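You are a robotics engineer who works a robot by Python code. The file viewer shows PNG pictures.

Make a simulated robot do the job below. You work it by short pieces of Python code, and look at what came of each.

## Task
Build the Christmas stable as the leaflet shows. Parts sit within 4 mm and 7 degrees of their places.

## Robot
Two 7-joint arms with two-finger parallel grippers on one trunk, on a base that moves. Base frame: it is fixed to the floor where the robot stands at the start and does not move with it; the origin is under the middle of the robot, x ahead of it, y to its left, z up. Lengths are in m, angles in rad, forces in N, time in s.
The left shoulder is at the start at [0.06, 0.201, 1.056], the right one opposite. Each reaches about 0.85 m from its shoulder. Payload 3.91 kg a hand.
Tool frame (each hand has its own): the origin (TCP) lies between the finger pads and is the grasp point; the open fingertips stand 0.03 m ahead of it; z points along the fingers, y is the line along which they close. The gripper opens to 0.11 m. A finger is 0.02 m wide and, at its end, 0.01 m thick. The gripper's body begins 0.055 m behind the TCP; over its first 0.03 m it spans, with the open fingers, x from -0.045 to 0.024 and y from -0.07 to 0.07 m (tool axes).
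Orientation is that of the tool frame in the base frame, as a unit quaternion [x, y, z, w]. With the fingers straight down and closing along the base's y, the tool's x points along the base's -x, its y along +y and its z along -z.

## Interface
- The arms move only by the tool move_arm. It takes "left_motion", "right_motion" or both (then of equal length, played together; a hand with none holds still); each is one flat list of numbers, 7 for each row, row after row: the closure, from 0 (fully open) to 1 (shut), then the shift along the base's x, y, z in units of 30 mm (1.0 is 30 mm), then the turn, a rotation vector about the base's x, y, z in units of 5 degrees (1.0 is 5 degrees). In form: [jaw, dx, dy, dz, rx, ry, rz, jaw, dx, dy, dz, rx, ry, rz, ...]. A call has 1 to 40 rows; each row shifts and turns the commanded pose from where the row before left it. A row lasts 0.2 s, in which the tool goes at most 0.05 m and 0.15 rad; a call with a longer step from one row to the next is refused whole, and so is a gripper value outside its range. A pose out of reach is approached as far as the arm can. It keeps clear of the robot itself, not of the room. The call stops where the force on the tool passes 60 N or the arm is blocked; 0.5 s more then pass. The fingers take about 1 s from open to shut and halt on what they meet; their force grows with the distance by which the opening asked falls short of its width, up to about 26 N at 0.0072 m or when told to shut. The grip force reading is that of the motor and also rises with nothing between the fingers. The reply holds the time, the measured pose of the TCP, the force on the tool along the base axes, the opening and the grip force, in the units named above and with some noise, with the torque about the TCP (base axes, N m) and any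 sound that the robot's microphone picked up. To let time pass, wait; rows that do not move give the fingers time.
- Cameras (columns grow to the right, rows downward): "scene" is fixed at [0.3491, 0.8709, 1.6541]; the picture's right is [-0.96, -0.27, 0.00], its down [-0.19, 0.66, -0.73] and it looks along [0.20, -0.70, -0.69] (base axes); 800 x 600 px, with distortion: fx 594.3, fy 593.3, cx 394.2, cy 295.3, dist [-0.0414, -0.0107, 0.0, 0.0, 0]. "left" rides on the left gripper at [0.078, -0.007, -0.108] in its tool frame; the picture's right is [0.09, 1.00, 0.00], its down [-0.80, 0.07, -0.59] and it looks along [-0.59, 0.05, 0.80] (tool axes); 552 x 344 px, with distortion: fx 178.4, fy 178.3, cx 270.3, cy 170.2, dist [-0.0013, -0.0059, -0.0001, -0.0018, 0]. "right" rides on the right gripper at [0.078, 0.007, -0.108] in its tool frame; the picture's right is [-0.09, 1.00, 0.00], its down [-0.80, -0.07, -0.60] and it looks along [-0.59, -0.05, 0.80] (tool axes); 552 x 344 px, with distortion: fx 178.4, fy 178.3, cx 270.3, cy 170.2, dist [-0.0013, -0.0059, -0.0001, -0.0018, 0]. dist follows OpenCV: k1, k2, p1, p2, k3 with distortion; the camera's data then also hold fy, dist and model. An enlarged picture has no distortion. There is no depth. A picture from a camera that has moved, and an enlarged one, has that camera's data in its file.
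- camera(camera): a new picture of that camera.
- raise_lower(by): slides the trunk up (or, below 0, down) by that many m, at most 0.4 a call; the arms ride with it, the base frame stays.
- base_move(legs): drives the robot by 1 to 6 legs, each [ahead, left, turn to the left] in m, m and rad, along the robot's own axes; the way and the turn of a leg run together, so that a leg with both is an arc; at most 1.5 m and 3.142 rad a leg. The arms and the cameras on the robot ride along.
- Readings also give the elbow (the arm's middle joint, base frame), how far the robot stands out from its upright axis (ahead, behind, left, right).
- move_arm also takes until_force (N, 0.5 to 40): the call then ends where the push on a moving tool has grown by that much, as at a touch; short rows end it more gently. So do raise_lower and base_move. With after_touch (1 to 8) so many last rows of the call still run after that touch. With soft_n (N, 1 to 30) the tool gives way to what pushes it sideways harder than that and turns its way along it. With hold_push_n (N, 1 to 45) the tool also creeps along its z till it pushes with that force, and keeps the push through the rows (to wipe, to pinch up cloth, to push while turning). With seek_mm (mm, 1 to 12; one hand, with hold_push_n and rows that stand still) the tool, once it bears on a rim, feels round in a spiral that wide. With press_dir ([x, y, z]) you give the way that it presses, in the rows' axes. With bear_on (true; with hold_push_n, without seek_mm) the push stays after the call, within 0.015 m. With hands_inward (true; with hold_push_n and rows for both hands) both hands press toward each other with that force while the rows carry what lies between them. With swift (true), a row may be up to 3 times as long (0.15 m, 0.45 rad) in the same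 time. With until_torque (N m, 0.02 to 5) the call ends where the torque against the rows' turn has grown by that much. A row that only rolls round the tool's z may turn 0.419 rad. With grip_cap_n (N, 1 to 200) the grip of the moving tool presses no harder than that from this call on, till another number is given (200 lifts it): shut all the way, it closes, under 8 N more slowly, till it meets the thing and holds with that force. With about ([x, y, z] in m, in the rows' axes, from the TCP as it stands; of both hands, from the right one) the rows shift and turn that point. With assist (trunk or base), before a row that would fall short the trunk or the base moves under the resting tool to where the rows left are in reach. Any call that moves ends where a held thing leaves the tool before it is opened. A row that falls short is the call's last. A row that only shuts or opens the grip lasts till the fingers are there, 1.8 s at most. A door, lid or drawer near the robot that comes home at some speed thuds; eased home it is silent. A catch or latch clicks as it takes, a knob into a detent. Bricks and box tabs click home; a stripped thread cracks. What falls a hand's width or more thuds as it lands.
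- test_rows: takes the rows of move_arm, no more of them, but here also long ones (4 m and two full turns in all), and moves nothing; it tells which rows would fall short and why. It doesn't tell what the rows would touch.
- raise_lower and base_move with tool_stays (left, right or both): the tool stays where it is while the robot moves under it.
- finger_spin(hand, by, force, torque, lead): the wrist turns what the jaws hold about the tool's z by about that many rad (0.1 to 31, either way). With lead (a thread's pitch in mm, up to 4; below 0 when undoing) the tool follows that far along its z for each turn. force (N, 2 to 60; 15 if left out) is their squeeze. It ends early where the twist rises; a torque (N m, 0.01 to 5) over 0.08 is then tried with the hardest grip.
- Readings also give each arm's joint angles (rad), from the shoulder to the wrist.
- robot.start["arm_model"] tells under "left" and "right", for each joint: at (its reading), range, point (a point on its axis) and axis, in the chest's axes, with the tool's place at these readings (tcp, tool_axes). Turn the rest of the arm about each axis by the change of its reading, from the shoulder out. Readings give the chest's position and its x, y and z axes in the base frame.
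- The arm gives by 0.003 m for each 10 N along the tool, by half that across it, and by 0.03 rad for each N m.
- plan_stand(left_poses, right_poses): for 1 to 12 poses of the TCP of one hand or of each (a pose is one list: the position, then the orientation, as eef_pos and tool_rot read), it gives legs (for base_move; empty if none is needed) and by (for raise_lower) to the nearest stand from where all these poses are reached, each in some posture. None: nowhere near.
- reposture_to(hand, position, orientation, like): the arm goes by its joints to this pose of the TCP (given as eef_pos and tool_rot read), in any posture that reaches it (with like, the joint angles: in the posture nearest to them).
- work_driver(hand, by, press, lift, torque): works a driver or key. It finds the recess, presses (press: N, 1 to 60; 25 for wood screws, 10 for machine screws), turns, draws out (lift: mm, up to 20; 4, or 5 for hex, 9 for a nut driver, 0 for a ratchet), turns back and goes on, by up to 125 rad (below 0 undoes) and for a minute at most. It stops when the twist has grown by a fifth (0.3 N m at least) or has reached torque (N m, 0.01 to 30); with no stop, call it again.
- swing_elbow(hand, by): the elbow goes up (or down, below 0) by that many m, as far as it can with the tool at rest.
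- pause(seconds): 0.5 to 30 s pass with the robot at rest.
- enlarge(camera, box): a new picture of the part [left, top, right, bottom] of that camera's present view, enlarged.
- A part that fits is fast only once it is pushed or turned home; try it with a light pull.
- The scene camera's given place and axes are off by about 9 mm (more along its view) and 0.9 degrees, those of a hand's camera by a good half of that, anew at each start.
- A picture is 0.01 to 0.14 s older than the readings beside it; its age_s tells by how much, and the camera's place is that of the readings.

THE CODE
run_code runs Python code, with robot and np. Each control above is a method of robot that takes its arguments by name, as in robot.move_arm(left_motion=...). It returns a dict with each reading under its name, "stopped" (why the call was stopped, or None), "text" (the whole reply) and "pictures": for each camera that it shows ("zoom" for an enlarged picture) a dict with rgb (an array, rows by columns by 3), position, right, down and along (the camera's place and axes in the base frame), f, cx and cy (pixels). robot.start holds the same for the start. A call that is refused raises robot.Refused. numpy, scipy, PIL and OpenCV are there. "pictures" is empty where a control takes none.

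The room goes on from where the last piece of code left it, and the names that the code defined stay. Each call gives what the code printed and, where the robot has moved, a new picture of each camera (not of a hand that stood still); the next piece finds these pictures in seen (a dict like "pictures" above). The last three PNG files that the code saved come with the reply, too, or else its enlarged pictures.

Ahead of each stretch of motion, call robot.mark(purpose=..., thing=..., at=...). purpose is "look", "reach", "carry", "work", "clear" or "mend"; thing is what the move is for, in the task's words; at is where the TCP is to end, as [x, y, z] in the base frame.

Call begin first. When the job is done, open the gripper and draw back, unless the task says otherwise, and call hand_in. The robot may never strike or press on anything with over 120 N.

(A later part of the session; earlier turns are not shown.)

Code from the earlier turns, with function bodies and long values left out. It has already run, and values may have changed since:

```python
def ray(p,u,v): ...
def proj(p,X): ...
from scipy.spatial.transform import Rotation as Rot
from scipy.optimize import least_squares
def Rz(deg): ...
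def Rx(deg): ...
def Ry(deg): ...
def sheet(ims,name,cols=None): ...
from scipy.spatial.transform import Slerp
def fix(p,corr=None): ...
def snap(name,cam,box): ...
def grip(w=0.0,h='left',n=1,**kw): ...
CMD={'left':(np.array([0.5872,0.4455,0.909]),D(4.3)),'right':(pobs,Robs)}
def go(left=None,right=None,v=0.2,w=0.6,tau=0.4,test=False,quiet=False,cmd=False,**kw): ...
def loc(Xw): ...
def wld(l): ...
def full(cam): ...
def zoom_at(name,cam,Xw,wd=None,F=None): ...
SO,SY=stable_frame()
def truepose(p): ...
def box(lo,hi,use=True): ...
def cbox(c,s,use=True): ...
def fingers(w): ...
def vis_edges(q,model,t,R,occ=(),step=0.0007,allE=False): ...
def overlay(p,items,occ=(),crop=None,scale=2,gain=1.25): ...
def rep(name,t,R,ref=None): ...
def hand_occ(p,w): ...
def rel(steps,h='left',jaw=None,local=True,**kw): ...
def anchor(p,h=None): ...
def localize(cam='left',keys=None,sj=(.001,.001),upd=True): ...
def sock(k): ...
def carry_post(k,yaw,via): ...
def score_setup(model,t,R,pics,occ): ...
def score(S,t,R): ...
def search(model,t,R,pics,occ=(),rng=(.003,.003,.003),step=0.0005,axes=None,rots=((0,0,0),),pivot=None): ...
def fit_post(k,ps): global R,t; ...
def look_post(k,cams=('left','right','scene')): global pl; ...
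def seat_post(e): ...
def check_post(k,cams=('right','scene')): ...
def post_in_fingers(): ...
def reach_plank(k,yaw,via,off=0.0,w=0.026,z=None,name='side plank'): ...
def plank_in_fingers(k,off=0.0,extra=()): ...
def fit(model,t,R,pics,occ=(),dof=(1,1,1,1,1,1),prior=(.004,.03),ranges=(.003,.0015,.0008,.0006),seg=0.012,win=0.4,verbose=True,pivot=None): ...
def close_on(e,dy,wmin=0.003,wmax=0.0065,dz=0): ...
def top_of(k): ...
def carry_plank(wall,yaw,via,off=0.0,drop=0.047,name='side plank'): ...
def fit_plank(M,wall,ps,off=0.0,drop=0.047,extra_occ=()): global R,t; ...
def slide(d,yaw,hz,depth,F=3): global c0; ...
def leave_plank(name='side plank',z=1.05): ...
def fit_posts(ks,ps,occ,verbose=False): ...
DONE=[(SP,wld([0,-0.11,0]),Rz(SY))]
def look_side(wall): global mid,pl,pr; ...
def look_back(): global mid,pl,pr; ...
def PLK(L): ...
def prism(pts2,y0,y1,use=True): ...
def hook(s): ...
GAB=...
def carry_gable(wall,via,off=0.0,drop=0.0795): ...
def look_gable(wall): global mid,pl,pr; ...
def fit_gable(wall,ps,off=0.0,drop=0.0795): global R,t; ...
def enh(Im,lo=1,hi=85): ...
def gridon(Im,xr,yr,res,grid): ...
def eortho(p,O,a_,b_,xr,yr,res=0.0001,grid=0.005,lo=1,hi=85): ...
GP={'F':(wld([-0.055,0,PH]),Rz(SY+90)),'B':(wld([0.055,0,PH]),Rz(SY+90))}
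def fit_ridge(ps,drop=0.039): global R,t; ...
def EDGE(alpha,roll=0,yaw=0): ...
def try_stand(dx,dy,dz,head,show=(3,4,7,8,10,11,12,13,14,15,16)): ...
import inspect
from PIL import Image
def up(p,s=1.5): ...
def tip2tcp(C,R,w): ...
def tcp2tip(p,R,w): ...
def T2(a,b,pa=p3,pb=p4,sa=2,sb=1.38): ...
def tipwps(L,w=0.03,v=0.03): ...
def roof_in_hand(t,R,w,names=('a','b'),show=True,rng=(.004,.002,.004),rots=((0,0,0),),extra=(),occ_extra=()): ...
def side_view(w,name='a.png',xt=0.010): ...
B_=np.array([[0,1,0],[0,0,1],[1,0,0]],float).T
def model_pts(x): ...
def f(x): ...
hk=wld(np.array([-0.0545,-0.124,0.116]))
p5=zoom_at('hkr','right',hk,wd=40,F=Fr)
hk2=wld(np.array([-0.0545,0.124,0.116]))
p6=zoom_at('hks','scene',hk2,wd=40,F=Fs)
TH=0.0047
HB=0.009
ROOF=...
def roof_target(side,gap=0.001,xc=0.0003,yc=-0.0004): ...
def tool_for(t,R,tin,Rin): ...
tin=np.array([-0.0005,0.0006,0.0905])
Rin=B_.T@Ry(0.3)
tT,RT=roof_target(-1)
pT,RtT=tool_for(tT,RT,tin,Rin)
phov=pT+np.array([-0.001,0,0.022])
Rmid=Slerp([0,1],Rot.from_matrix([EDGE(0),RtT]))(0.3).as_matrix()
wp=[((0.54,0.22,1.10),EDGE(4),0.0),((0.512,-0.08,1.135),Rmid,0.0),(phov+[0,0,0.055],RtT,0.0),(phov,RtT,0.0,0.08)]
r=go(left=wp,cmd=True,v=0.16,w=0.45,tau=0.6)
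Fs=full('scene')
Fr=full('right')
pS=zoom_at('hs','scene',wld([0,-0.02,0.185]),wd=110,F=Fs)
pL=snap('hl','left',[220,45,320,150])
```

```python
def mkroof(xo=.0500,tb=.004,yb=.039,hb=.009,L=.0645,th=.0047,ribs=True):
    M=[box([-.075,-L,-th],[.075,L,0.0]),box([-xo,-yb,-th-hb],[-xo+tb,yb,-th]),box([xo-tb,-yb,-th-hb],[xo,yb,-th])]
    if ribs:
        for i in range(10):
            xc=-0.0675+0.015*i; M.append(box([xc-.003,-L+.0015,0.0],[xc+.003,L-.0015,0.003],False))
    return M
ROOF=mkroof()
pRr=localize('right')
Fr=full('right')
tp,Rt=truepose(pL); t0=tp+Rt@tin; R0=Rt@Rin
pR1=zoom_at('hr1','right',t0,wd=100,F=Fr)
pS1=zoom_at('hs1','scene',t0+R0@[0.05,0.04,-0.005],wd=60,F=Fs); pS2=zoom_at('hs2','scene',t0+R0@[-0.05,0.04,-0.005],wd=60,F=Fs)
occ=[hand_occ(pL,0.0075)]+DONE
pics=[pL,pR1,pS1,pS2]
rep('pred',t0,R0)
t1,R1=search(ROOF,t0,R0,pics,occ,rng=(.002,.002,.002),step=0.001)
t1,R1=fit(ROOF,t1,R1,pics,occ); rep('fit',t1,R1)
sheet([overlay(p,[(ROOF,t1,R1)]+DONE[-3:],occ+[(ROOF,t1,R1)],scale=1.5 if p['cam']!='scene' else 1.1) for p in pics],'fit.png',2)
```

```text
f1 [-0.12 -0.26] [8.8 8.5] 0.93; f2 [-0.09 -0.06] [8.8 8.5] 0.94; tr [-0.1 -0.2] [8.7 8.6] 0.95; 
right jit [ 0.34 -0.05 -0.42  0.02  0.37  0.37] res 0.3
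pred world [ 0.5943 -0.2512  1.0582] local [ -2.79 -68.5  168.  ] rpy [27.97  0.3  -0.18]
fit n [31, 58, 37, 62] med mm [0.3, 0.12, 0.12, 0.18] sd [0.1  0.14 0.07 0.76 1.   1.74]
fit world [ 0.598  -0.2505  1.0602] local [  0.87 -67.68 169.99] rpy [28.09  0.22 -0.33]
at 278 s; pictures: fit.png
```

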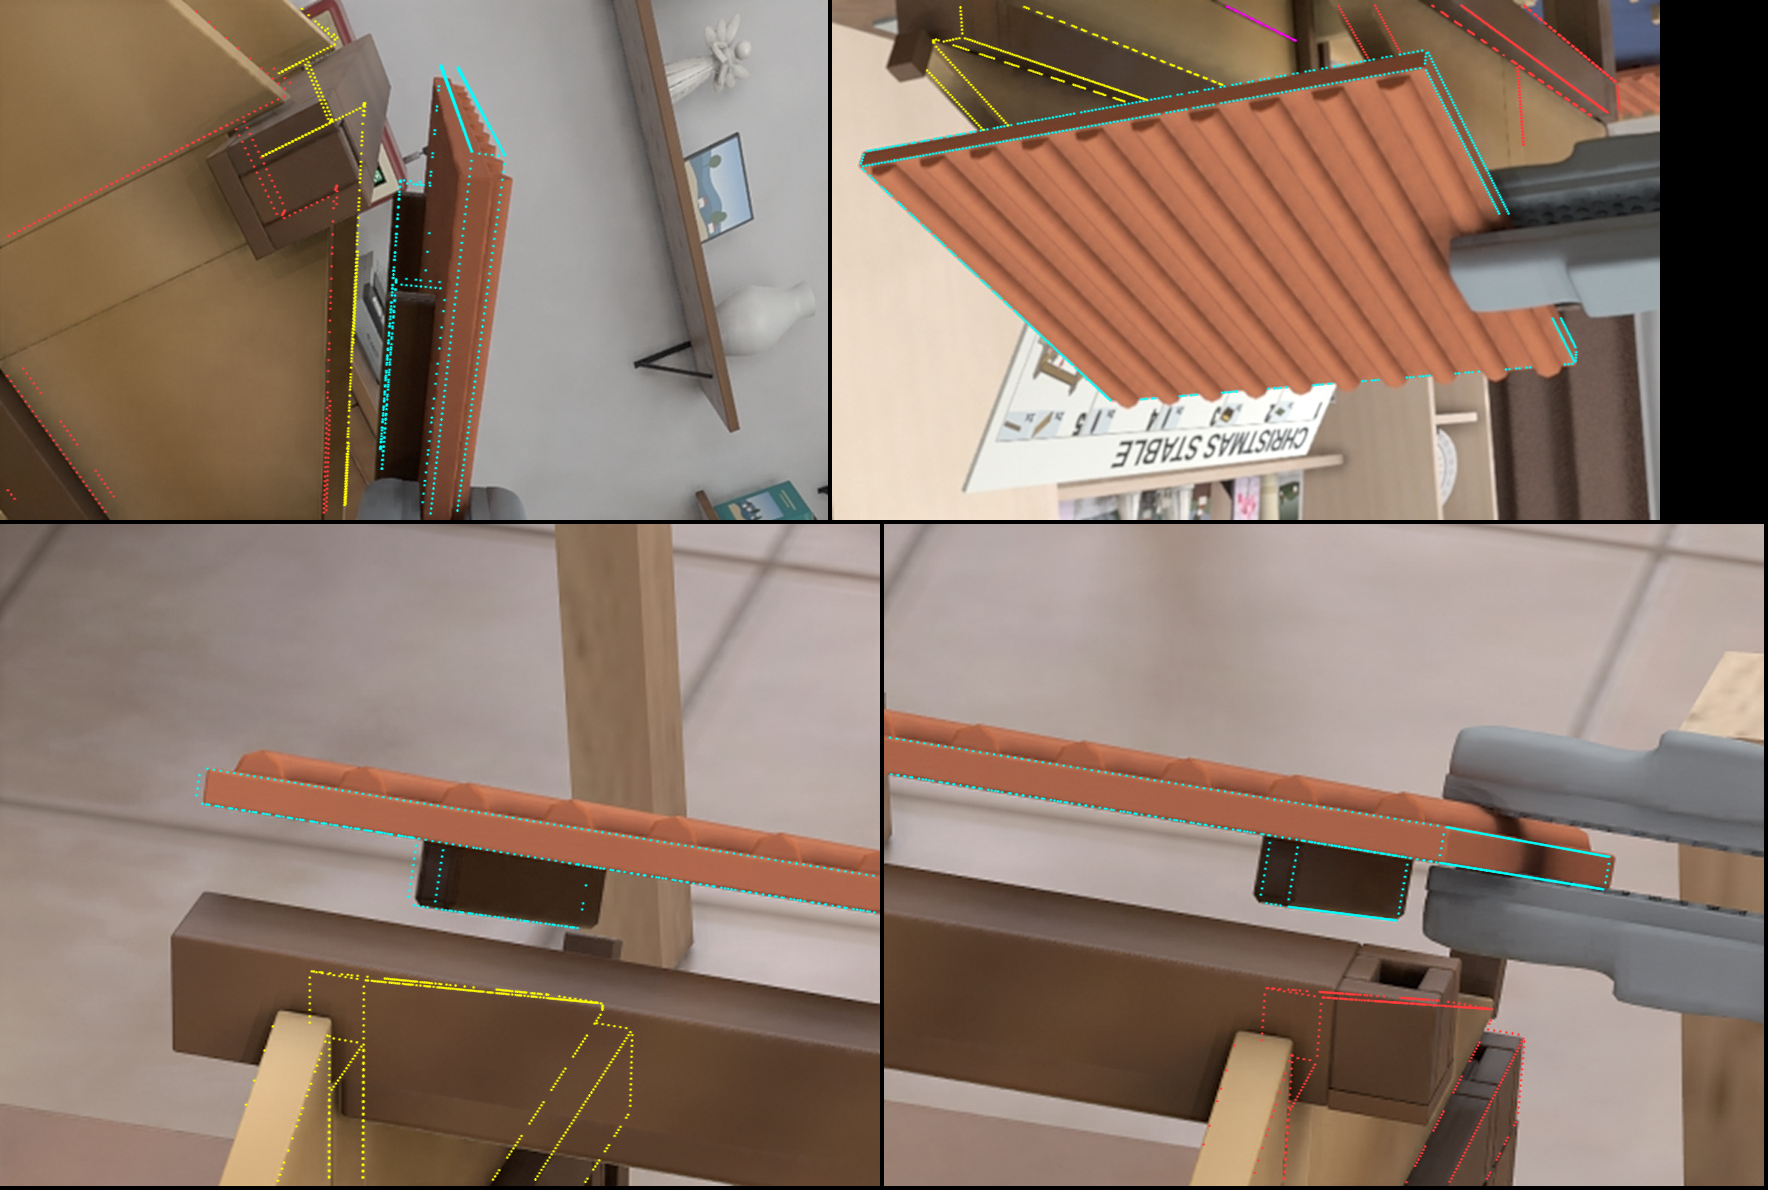

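```python
up(pS1,1.8).save('a.png'); up(pS2,1.8).save('b.png'); up(pR1,2.5).save('c.png'); print(pS1['rgb'].shape)
```

```text
(602, 800, 3)
at 278 s; pictures: a.png, b.png, c.png
```

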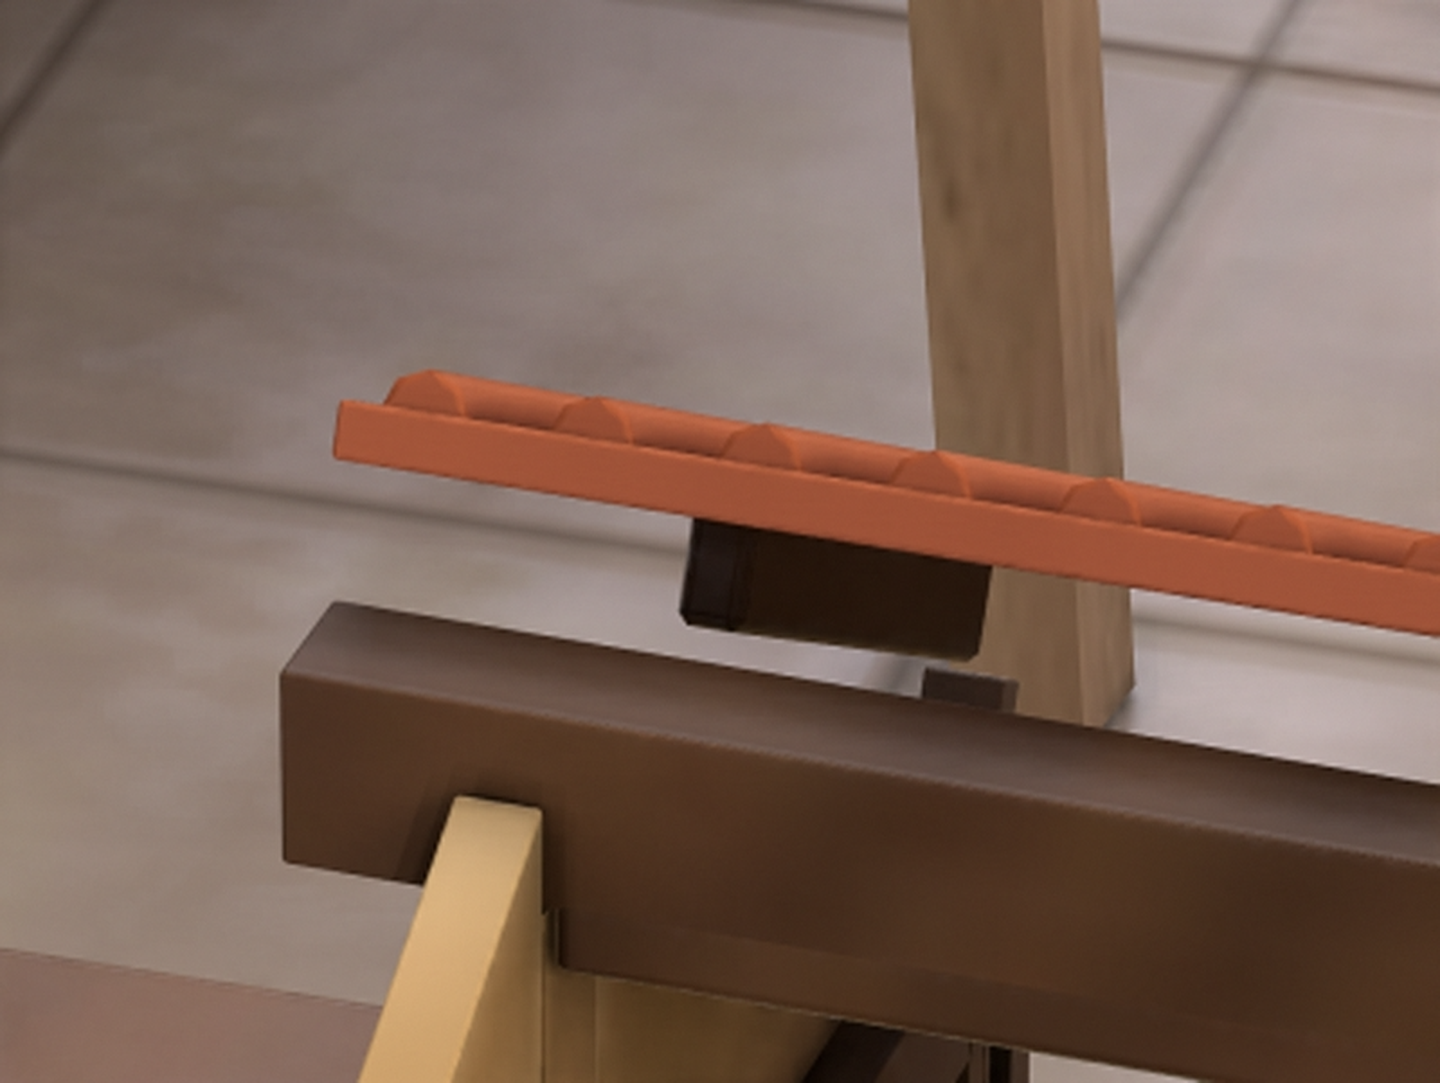

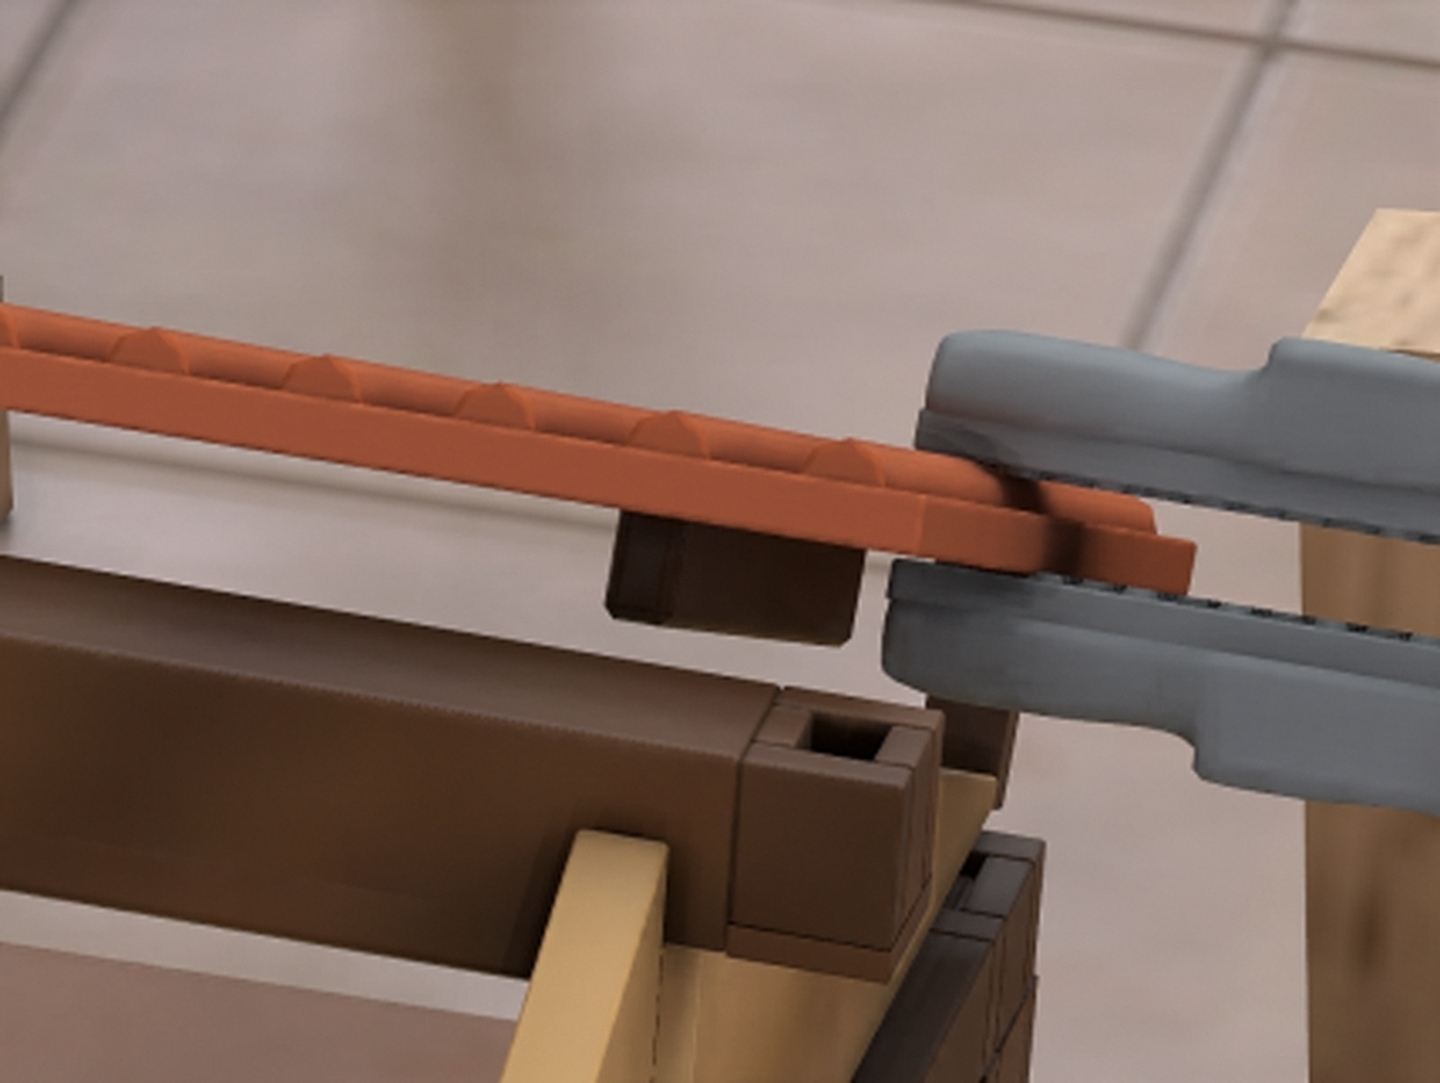

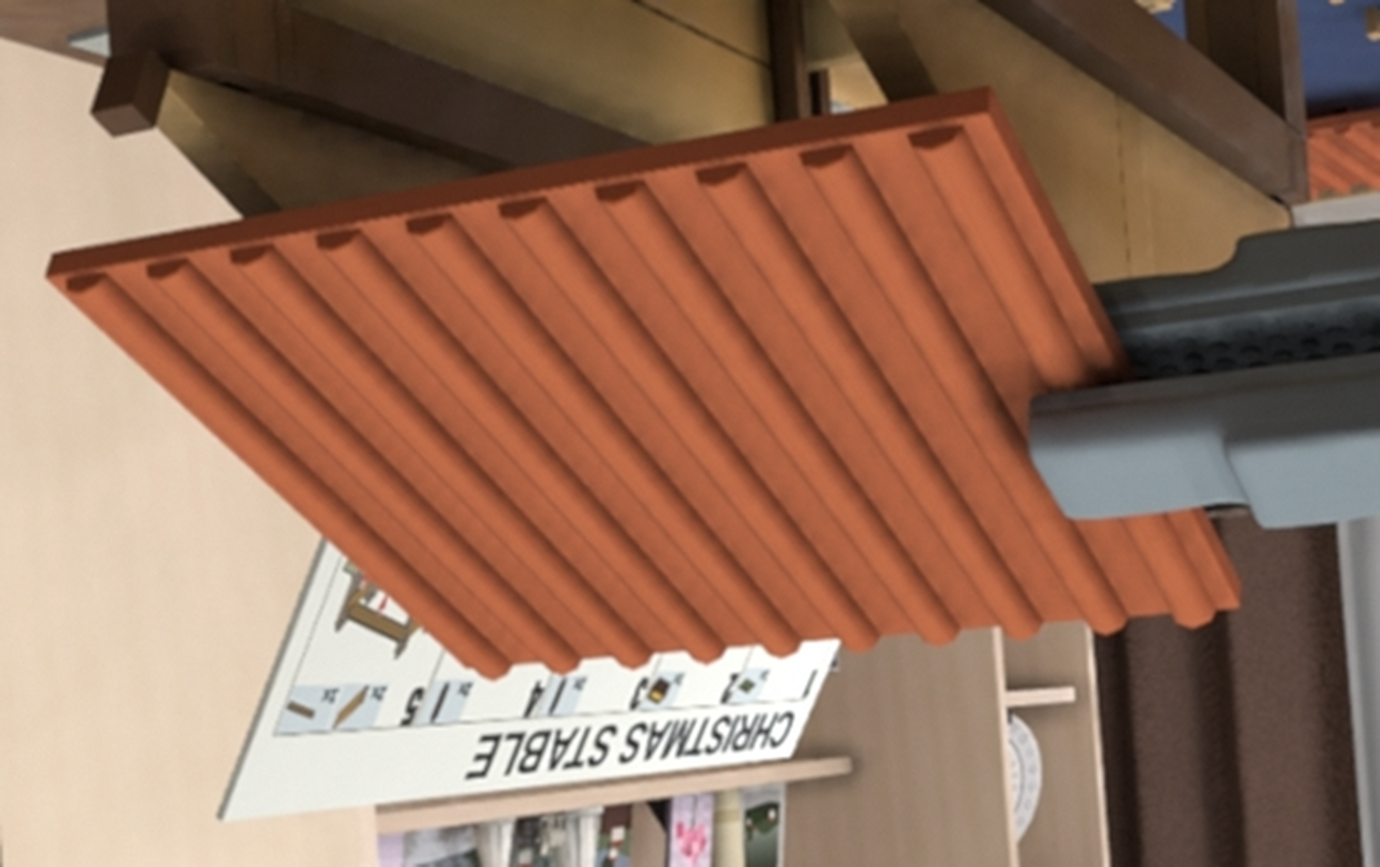

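```python
def px(uv,s): return (np.array(uv,float)+.5)/s-.5
def ptfit(obs,t0,R0,x0=(.0495,.006,.04,.009,.0645,.005),sg=(.002,.002,.003,.002,.002,.001)):
    x0=np.array(x0)
    def pt(k,x):
        xo,tb,yb,hb,L,Tt=x[:6]
        if k[0]=='P': return np.array([k[1]*.075,k[2]*L,0 if k[3] else -Tt])
        return np.array([k[1]*(xo if k[3] else xo-tb),k[2]*yb,-Tt-hb])   # ('B',xsign,ysign,outer)
    def f(x):
        Rp=Rot.from_rotvec(x[9:12]).as_matrix()@R0; t=t0+x[6:9]
        e=[(proj(fix(p),t+Rp@pt(k,x))-uv)/1.2 for p,k,uv in obs]
        return np.concatenate([np.ravel(e),(x[:6]-x0)/sg,x[6:9]/0.01,x[9:]/0.05])
    s=least_squares(f,np.r_[x0,np.zeros(6)],x_scale=.001); sd=np.sqrt(np.diag(np.linalg.inv(s.jac.T@s.jac)))
    print('geo',(s.x[:6]*1000).round(2),'sd',(sd*1000).round(2),'res',np.abs(s.fun[:2*len(obs)]).reshape(-1,2).max(1).round(1))
    return t0+s.x[6:9],Rot.from_rotvec(s.x[9:]).as_matrix()@R0,s.x[:6]
obs=[(pS1,('P',1,1,1),px((340,399),1.8)),(pS1,('P',1,1,0),px((332,458),1.8)),(pS1,('B',1,1,1),px((677,623),1.8)),(pS1,('B',1,1,0),px((743,632),1.8)),(pS1,('B',1,-1,0),px((976,662),1.8)),
 (pS2,('P',-1,1,1),px((925,495),1.8)),(pS2,('P',-1,1,0),px((918,555),1.8)),(pS2,('P',-1,-1,1),px((1196,543),1.8)),(pS2,('B',-1,1,0),px((602,616),1.8)),(pS2,('B',-1,1,1),px((672,626),1.8)),(pS2,('B',-1,-1,1),px((847,647),1.8)),
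 (pR1,('P',1,-1,1),px((44,275),2.5)),(pR1,('P',1,-1,0),px((53,255),2.5)),(pR1,('P',-1,-1,1),px((989,110),2.5)),(pR1,('P',-1,-1,0),px((990,86),2.5)),(pR1,('P',-1,1,1),px((1238,608),2.5))]
t2,R2,geo=ptfit(obs,t1,R1); rep('pts',t2,R2)
def on_y(p,uv,y):
    q=fix(p); d=Rz(SY).T@ray(q,*uv); o=loc(q['position']); return ((o+d*(y-o[1])/d[1])*1000).round(2)
for nm,p,uv,y in (('B+x',pS1,(456,795),7.1),('B-x',pS1,(543,807),7.1),('F+x',pS2,(580,828),7.1),('F-x',pS2,(668,842),7.1),('ridge rear',pS1,(281,674),6.5),('ridge front',pS2,(908,770),6.5),('hookB +x',pS1,(925,667),-128.1),('hookB -x',pS1,(1018,681),-128.1),('hookF -x',pS2,(996,776),-124.1)):
    print(nm,on_y(p,px(uv,1.8),y/1000))
for nm,uv,y in (('hookB top inner -x',(155,127),-128.1),('hookB top outer -x',(113,136),-132.5),('hookB base -x',(170,69),-124.1)):
    print(nm,on_y(pR1,px(uv,2.5),y/1000))
```

```text
geo [50.08  6.07 38.32  9.07 64.07  4.7 ] sd [0.12 0.18 0.41 0.15 0.32 0.16 0.09 0.3  0.17 1.24 1.02 1.46] res [0.5 0.8 0.3 0.6 0.4 1.1 0.5 0.9 0.4 0.4 0.3 0.7 1.2 0.2 1.6 2.1]
pts world [ 0.5974 -0.2515  1.0599] local [  0.31 -68.64 169.75] rpy [27.95  0.23 -0.34]
B+x [ 58.54   7.1  175.63]
B-x [ 50.74   7.1  175.87]
F+x [-51.17   7.1  175.38]
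F-x [-58.74   7.1  175.46]
ridge rear [ 74.42   6.5  183.77]
ridge front [-78.38   6.5  185.21]
hookB +x [  58.58 -128.1   120.89]
hookB -x [  49.41 -128.1   121.02]
hookF -x [ -58.75 -124.1   113.94]
hookB top inner -x [  50.85 -128.1   121.22]
hookB top outer -x [  55.06 -132.5   122.65]
hookB base -x [  50.51 -124.1   111.93]
at 278 s; pictures: none, as the robot has not moved
```

```python
ROOF=mkroof(.0501,.006,.0383,.009,.064,.0047)
robot.mark(purpose='carry',thing='roof panel',at=[float(x) for x in pT])
r=rel([(-0.25,-0.25,-2,0,-0.05,0.17),(-0.25,-0.25,-3.5,0,-0.05,0.17),(0,0,-3),(0,0,-2.5),(0,0,-2),(0,0,-2),(0,0,-2),(0,0,-1.5),(0,0,-1)],until_force=2.5)
pL=snap('hl','left',[220,45,320,150]); up(pL,2.2).save('b.png')
Fs=full('scene'); Fr=full('right')
pS=zoom_at('hs','scene',wld([0,-0.02,0.175]),wd=110,F=Fs); up(pS,1.4).save('a.png')
pR1=zoom_at('hr1','right',wld([0,-0.085,0.135]),wd=100,F=Fr); up(pR1,2.5).rotate(180).save('c.png')
```

```text
t=280.5 stopped=None
 left p=[ 0.5042 -0.248   1.0396] rpy=[ 90.32  27.91 -92.05] F=[-0.5, -0.2, -1.5] T=[0.01, 0.11, -0.03] w=0.0075 g=25.9
  moved [ -1.   -1.2 -19.5]
at 281 s; pictures: scene, left, b.png, a.png, c.png
```

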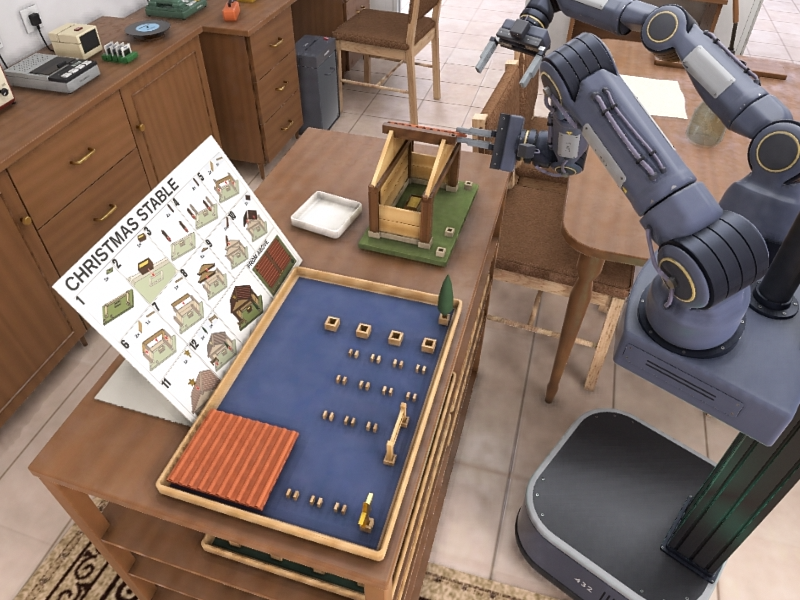

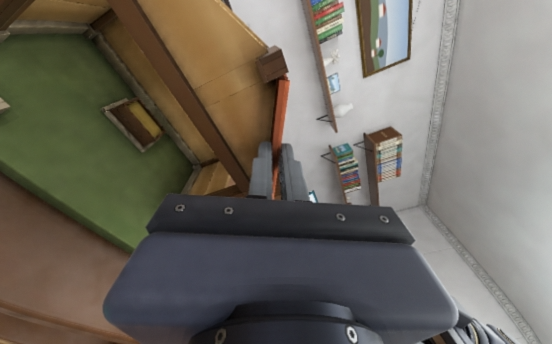

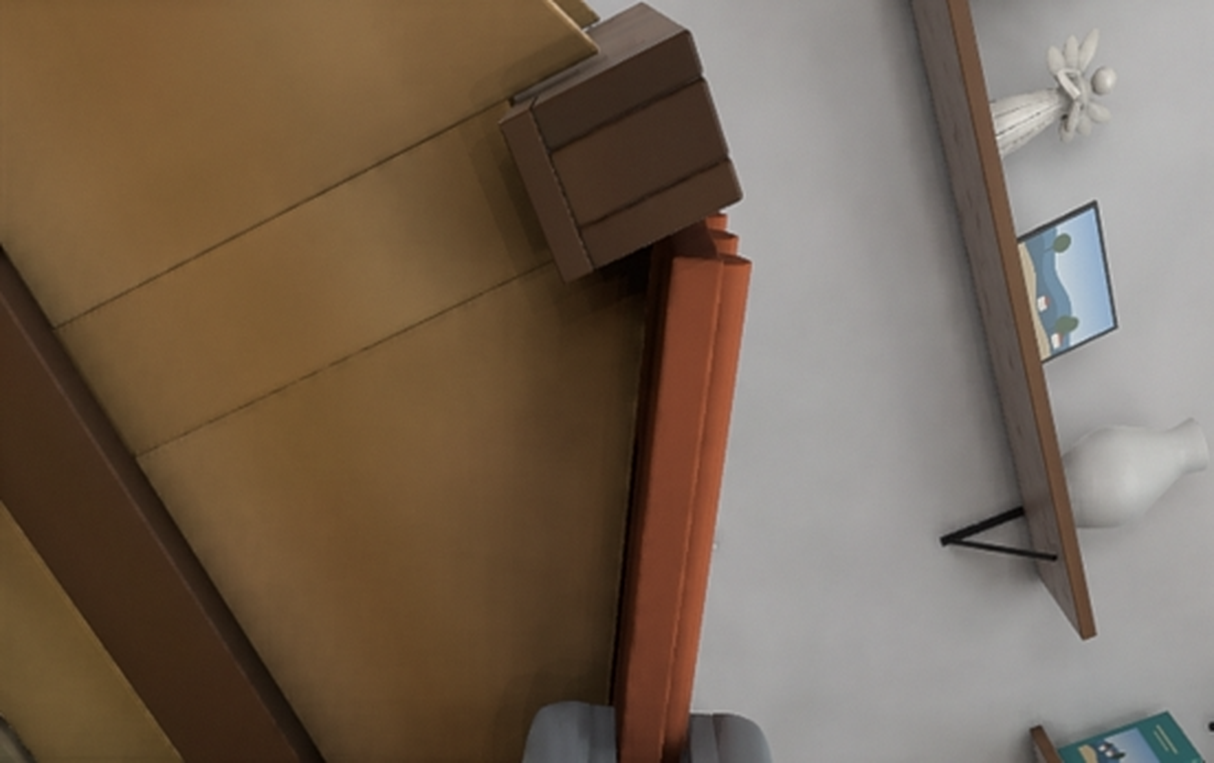

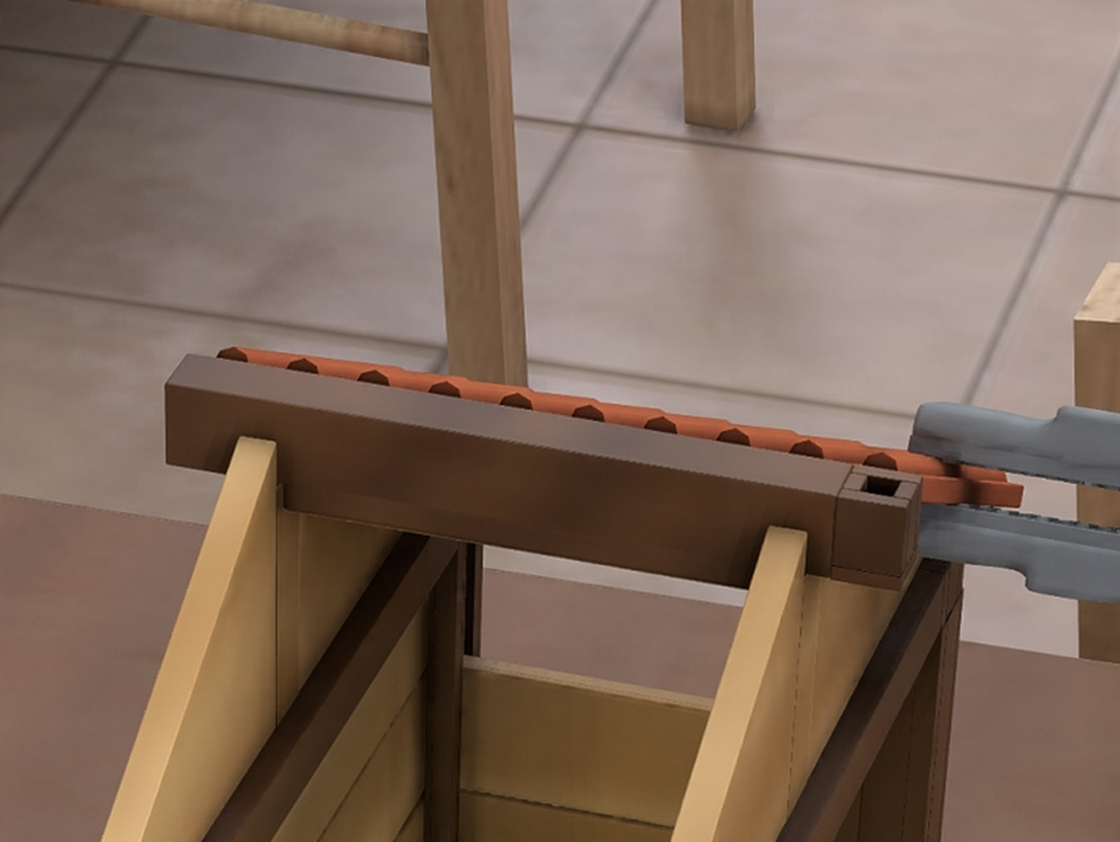

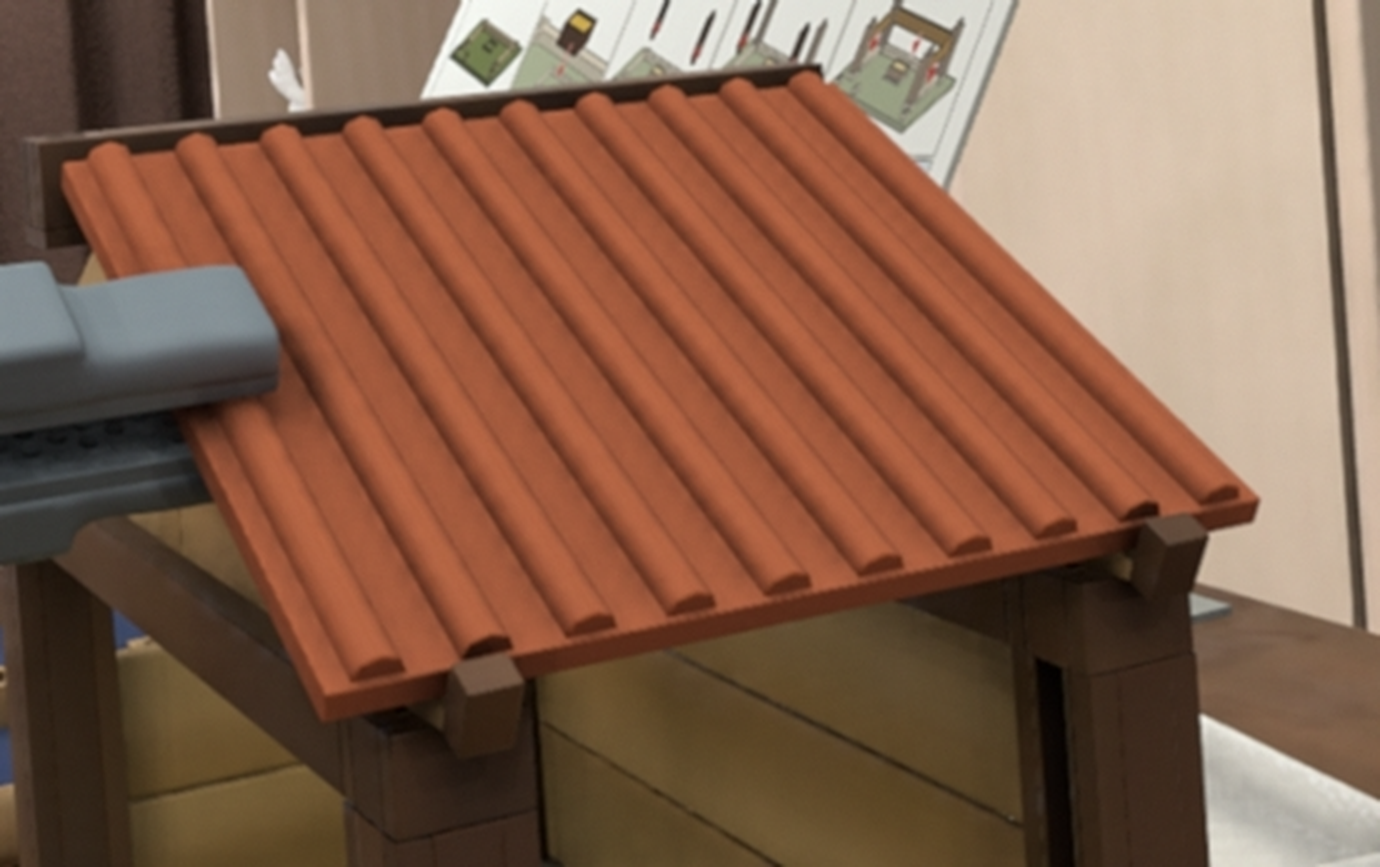

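```python
def roof_fit(t,R,w=0.0075,cams=('right','scene'),show=True,hand=True,dof=(1,1,1,1,1,1),rng=(.001,.001,.001)):
    pics=[]
    for cam in cams:
        F=full(cam)
        for i,c in enumerate(((-0.04,0,0),(0.04,0,0))):
            p=zoom_at('rf%s%d'%(cam,i),cam,t+R@np.array(c),wd={'right':92,'left':110,'scene':100}[cam],F=F)
            if p is not None: pics.append(p)
    occ=DONE+([hand_occ(full('left'),w)] if hand else [])
    t,R=search(ROOF,t,R,pics,occ,rng=rng,step=0.0005)
    t,R=fit(ROOF,t,R,pics,occ,dof=dof,ranges=(.0015,.0008,.0006)); rep('roof',t,R)
    if show: sheet([overlay(p,[(ROOF,t,R)],occ,scale=1.5 if p['cam']!='scene' else 1.1) for p in pics],'fit.png',2)
    return t,R
RIDP=(wld([-0.0005,-0.0004,0.0]),Rz(SY))
DONE.append(([box([-.078,-.0069,.1655],[.075,.0069,.1842])],)+RIDP)
t3,R3=roof_fit(t2+Rz(SY)@np.array([-0.0005,0,-0.0195]),Rz(SY)@Rx(28))
```

```text
fit n [44, 44, 22, 4] med mm [0.09, 0.14, 0.17, 0.17] sd [0.1  0.16 0.06 1.22 1.21 1.53]
roof world [ 0.597  -0.2515  1.0402] local [ -0.08 -68.73 149.99] rpy [28.38  0.11  0.41]
at 281 s; pictures: fit.png
```

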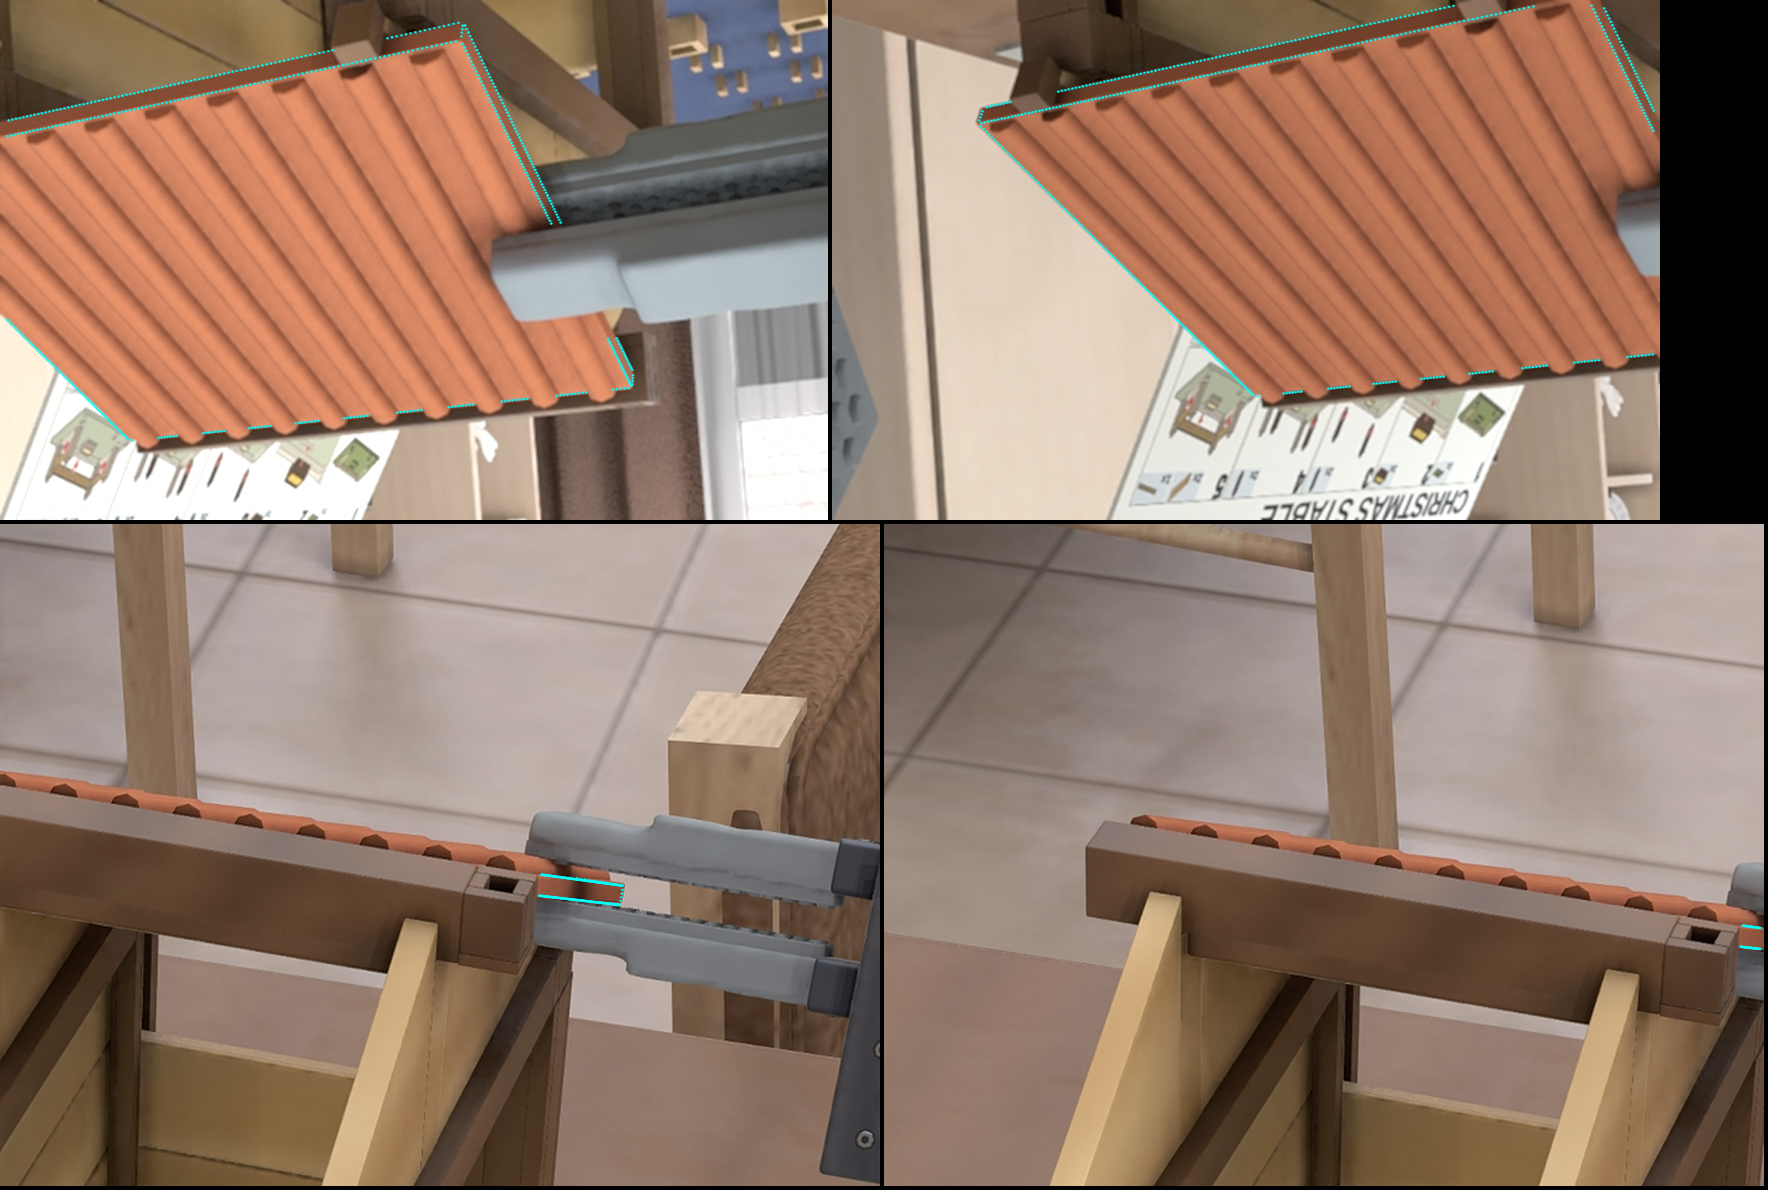

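```python
r=rel([(0,-0.3,-0.9),(0,-0.3,-0.8),(0,-0.15,-0.6),(0,-0.1,-0.5),(0,0,-0.4)],until_force=2.5)
t3,R3=roof_fit(t3+Rz(SY)@np.array([0,-0.0008,-0.0025]),Rz(SY)@Rx(28),show=False)
pR1=zoom_at('hr1','right',wld([0,-0.085,0.135]),wd=100); up(pR1,2.2).rotate(180).save('c.png')
pL=snap('hl','left',[220,45,320,150]); up(pL,2).save('b.png')
```

```text
t=282.3 stopped=stopped in row 5 (left hand): the force on the tool changed by as much as was asked; the commanded pose now lies on the row's line, as far along as the tool got
 left p=[ 0.5041 -0.2477  1.0392] rpy=[ 90.4   27.95 -91.97] F=[0.2, -0.2, -1.1] T=[0.05, 0.01, -0.04] w=0.0075 g=25.7 | stopped in row 5 (left hand): the force on the tool changed by as much as was asked; the commanded pose now lies on the row's line, as far along as the tool got
  moved [-0.1  0.3 -0.4]
fit n [44, 43, 20, 4] med mm [0.13, 0.17, 0.14, 0.38] sd [0.1  0.17 0.06 1.3  1.25 1.55]
roof world [ 0.5974 -0.251   1.0393] local [  0.29 -68.13 149.14] rpy [28.52 -0.11  0.33]
at 282 s; pictures: scene, c.png, b.png
```

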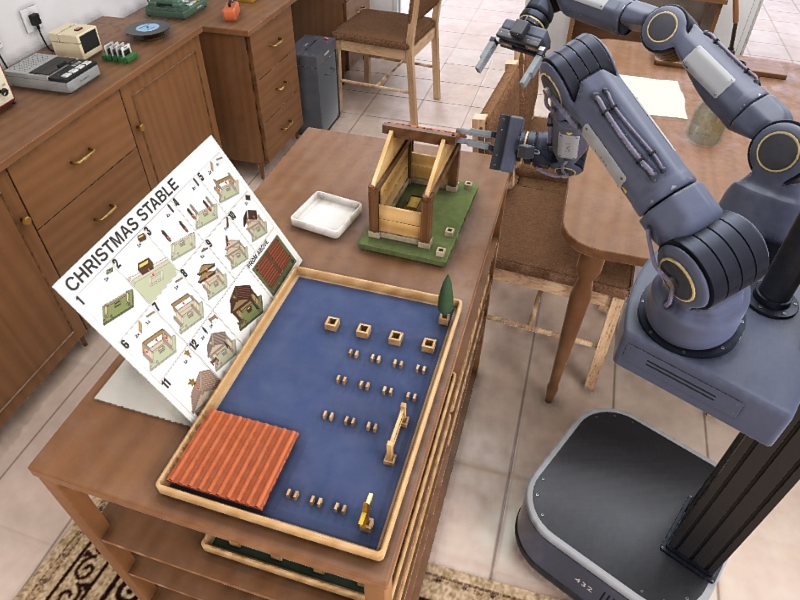

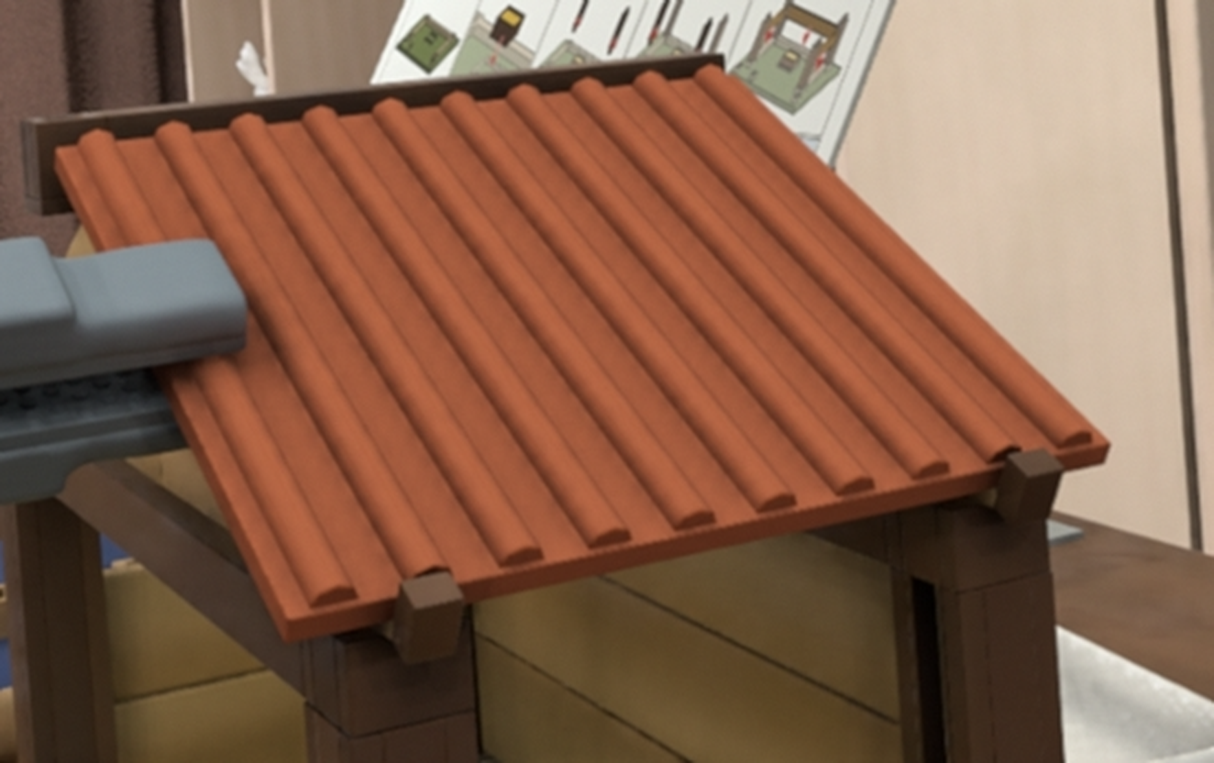

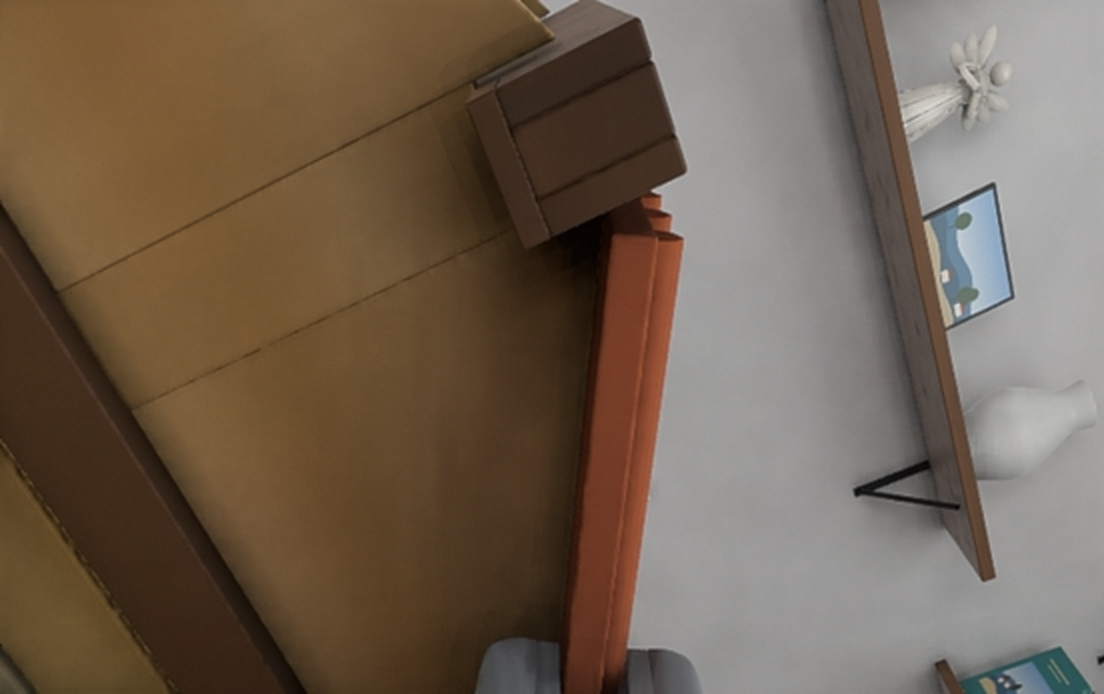

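```python
p,R=CMD['left']; pe=p-R[:,2]*0.04+np.array([0,0.004,0.004])
robot.mark(purpose='clear',thing='roof panel',at=[float(x) for x in pe])
r=grip(0.02)
r=go(left=[(p-R[:,2]*0.02,None,0.02,0.06),(pe,None,0.03,0.1)],cmd=True,tau=0.3)
t3,R3=roof_fit(t3,Rz(SY)@Rx(28),w=0.03,show=False,rng=(.001,.002,.001))
pR1=zoom_at('hr1','right',wld([0,-0.085,0.135]),wd=100); up(pR1,2.2).rotate(180).save('c.png')
pL=zoom_at('hl','left',wld([-0.06,-0.04,0.15]),wd=170); up(pL,2).save('b.png')
```

```text
t=283.2 stopped=None
 left p=[ 0.5037 -0.248   1.039 ] rpy=[ 90.47  28.13 -91.89] F=[-0.1, -0.4, -0.2] T=[-0.01, 0.0, -0.03] w=0.0197 g=0.0 | meanF [[-0.31, -0.25, -0.19]]
t=284.7 stopped=None
 left p=[ 0.4655 -0.2423  1.0427] rpy=[ 90.36  28.2  -92.1 ] F=[-0.5, 0.2, 1.1] T=[-0.01, 0.02, 0.0] w=0.0307 g=0.1
fit n [51, 42, 21, 4] med mm [0.13, 0.12, 0.15, 0.16] sd [0.1  0.17 0.06 1.26 1.2  1.55]
roof world [ 0.5969 -0.2517  1.0388] local [ -0.18 -68.88 148.6 ] rpy [28.48 -0.01  0.25]
at 285 s; pictures: scene, left, c.png, b.png
```

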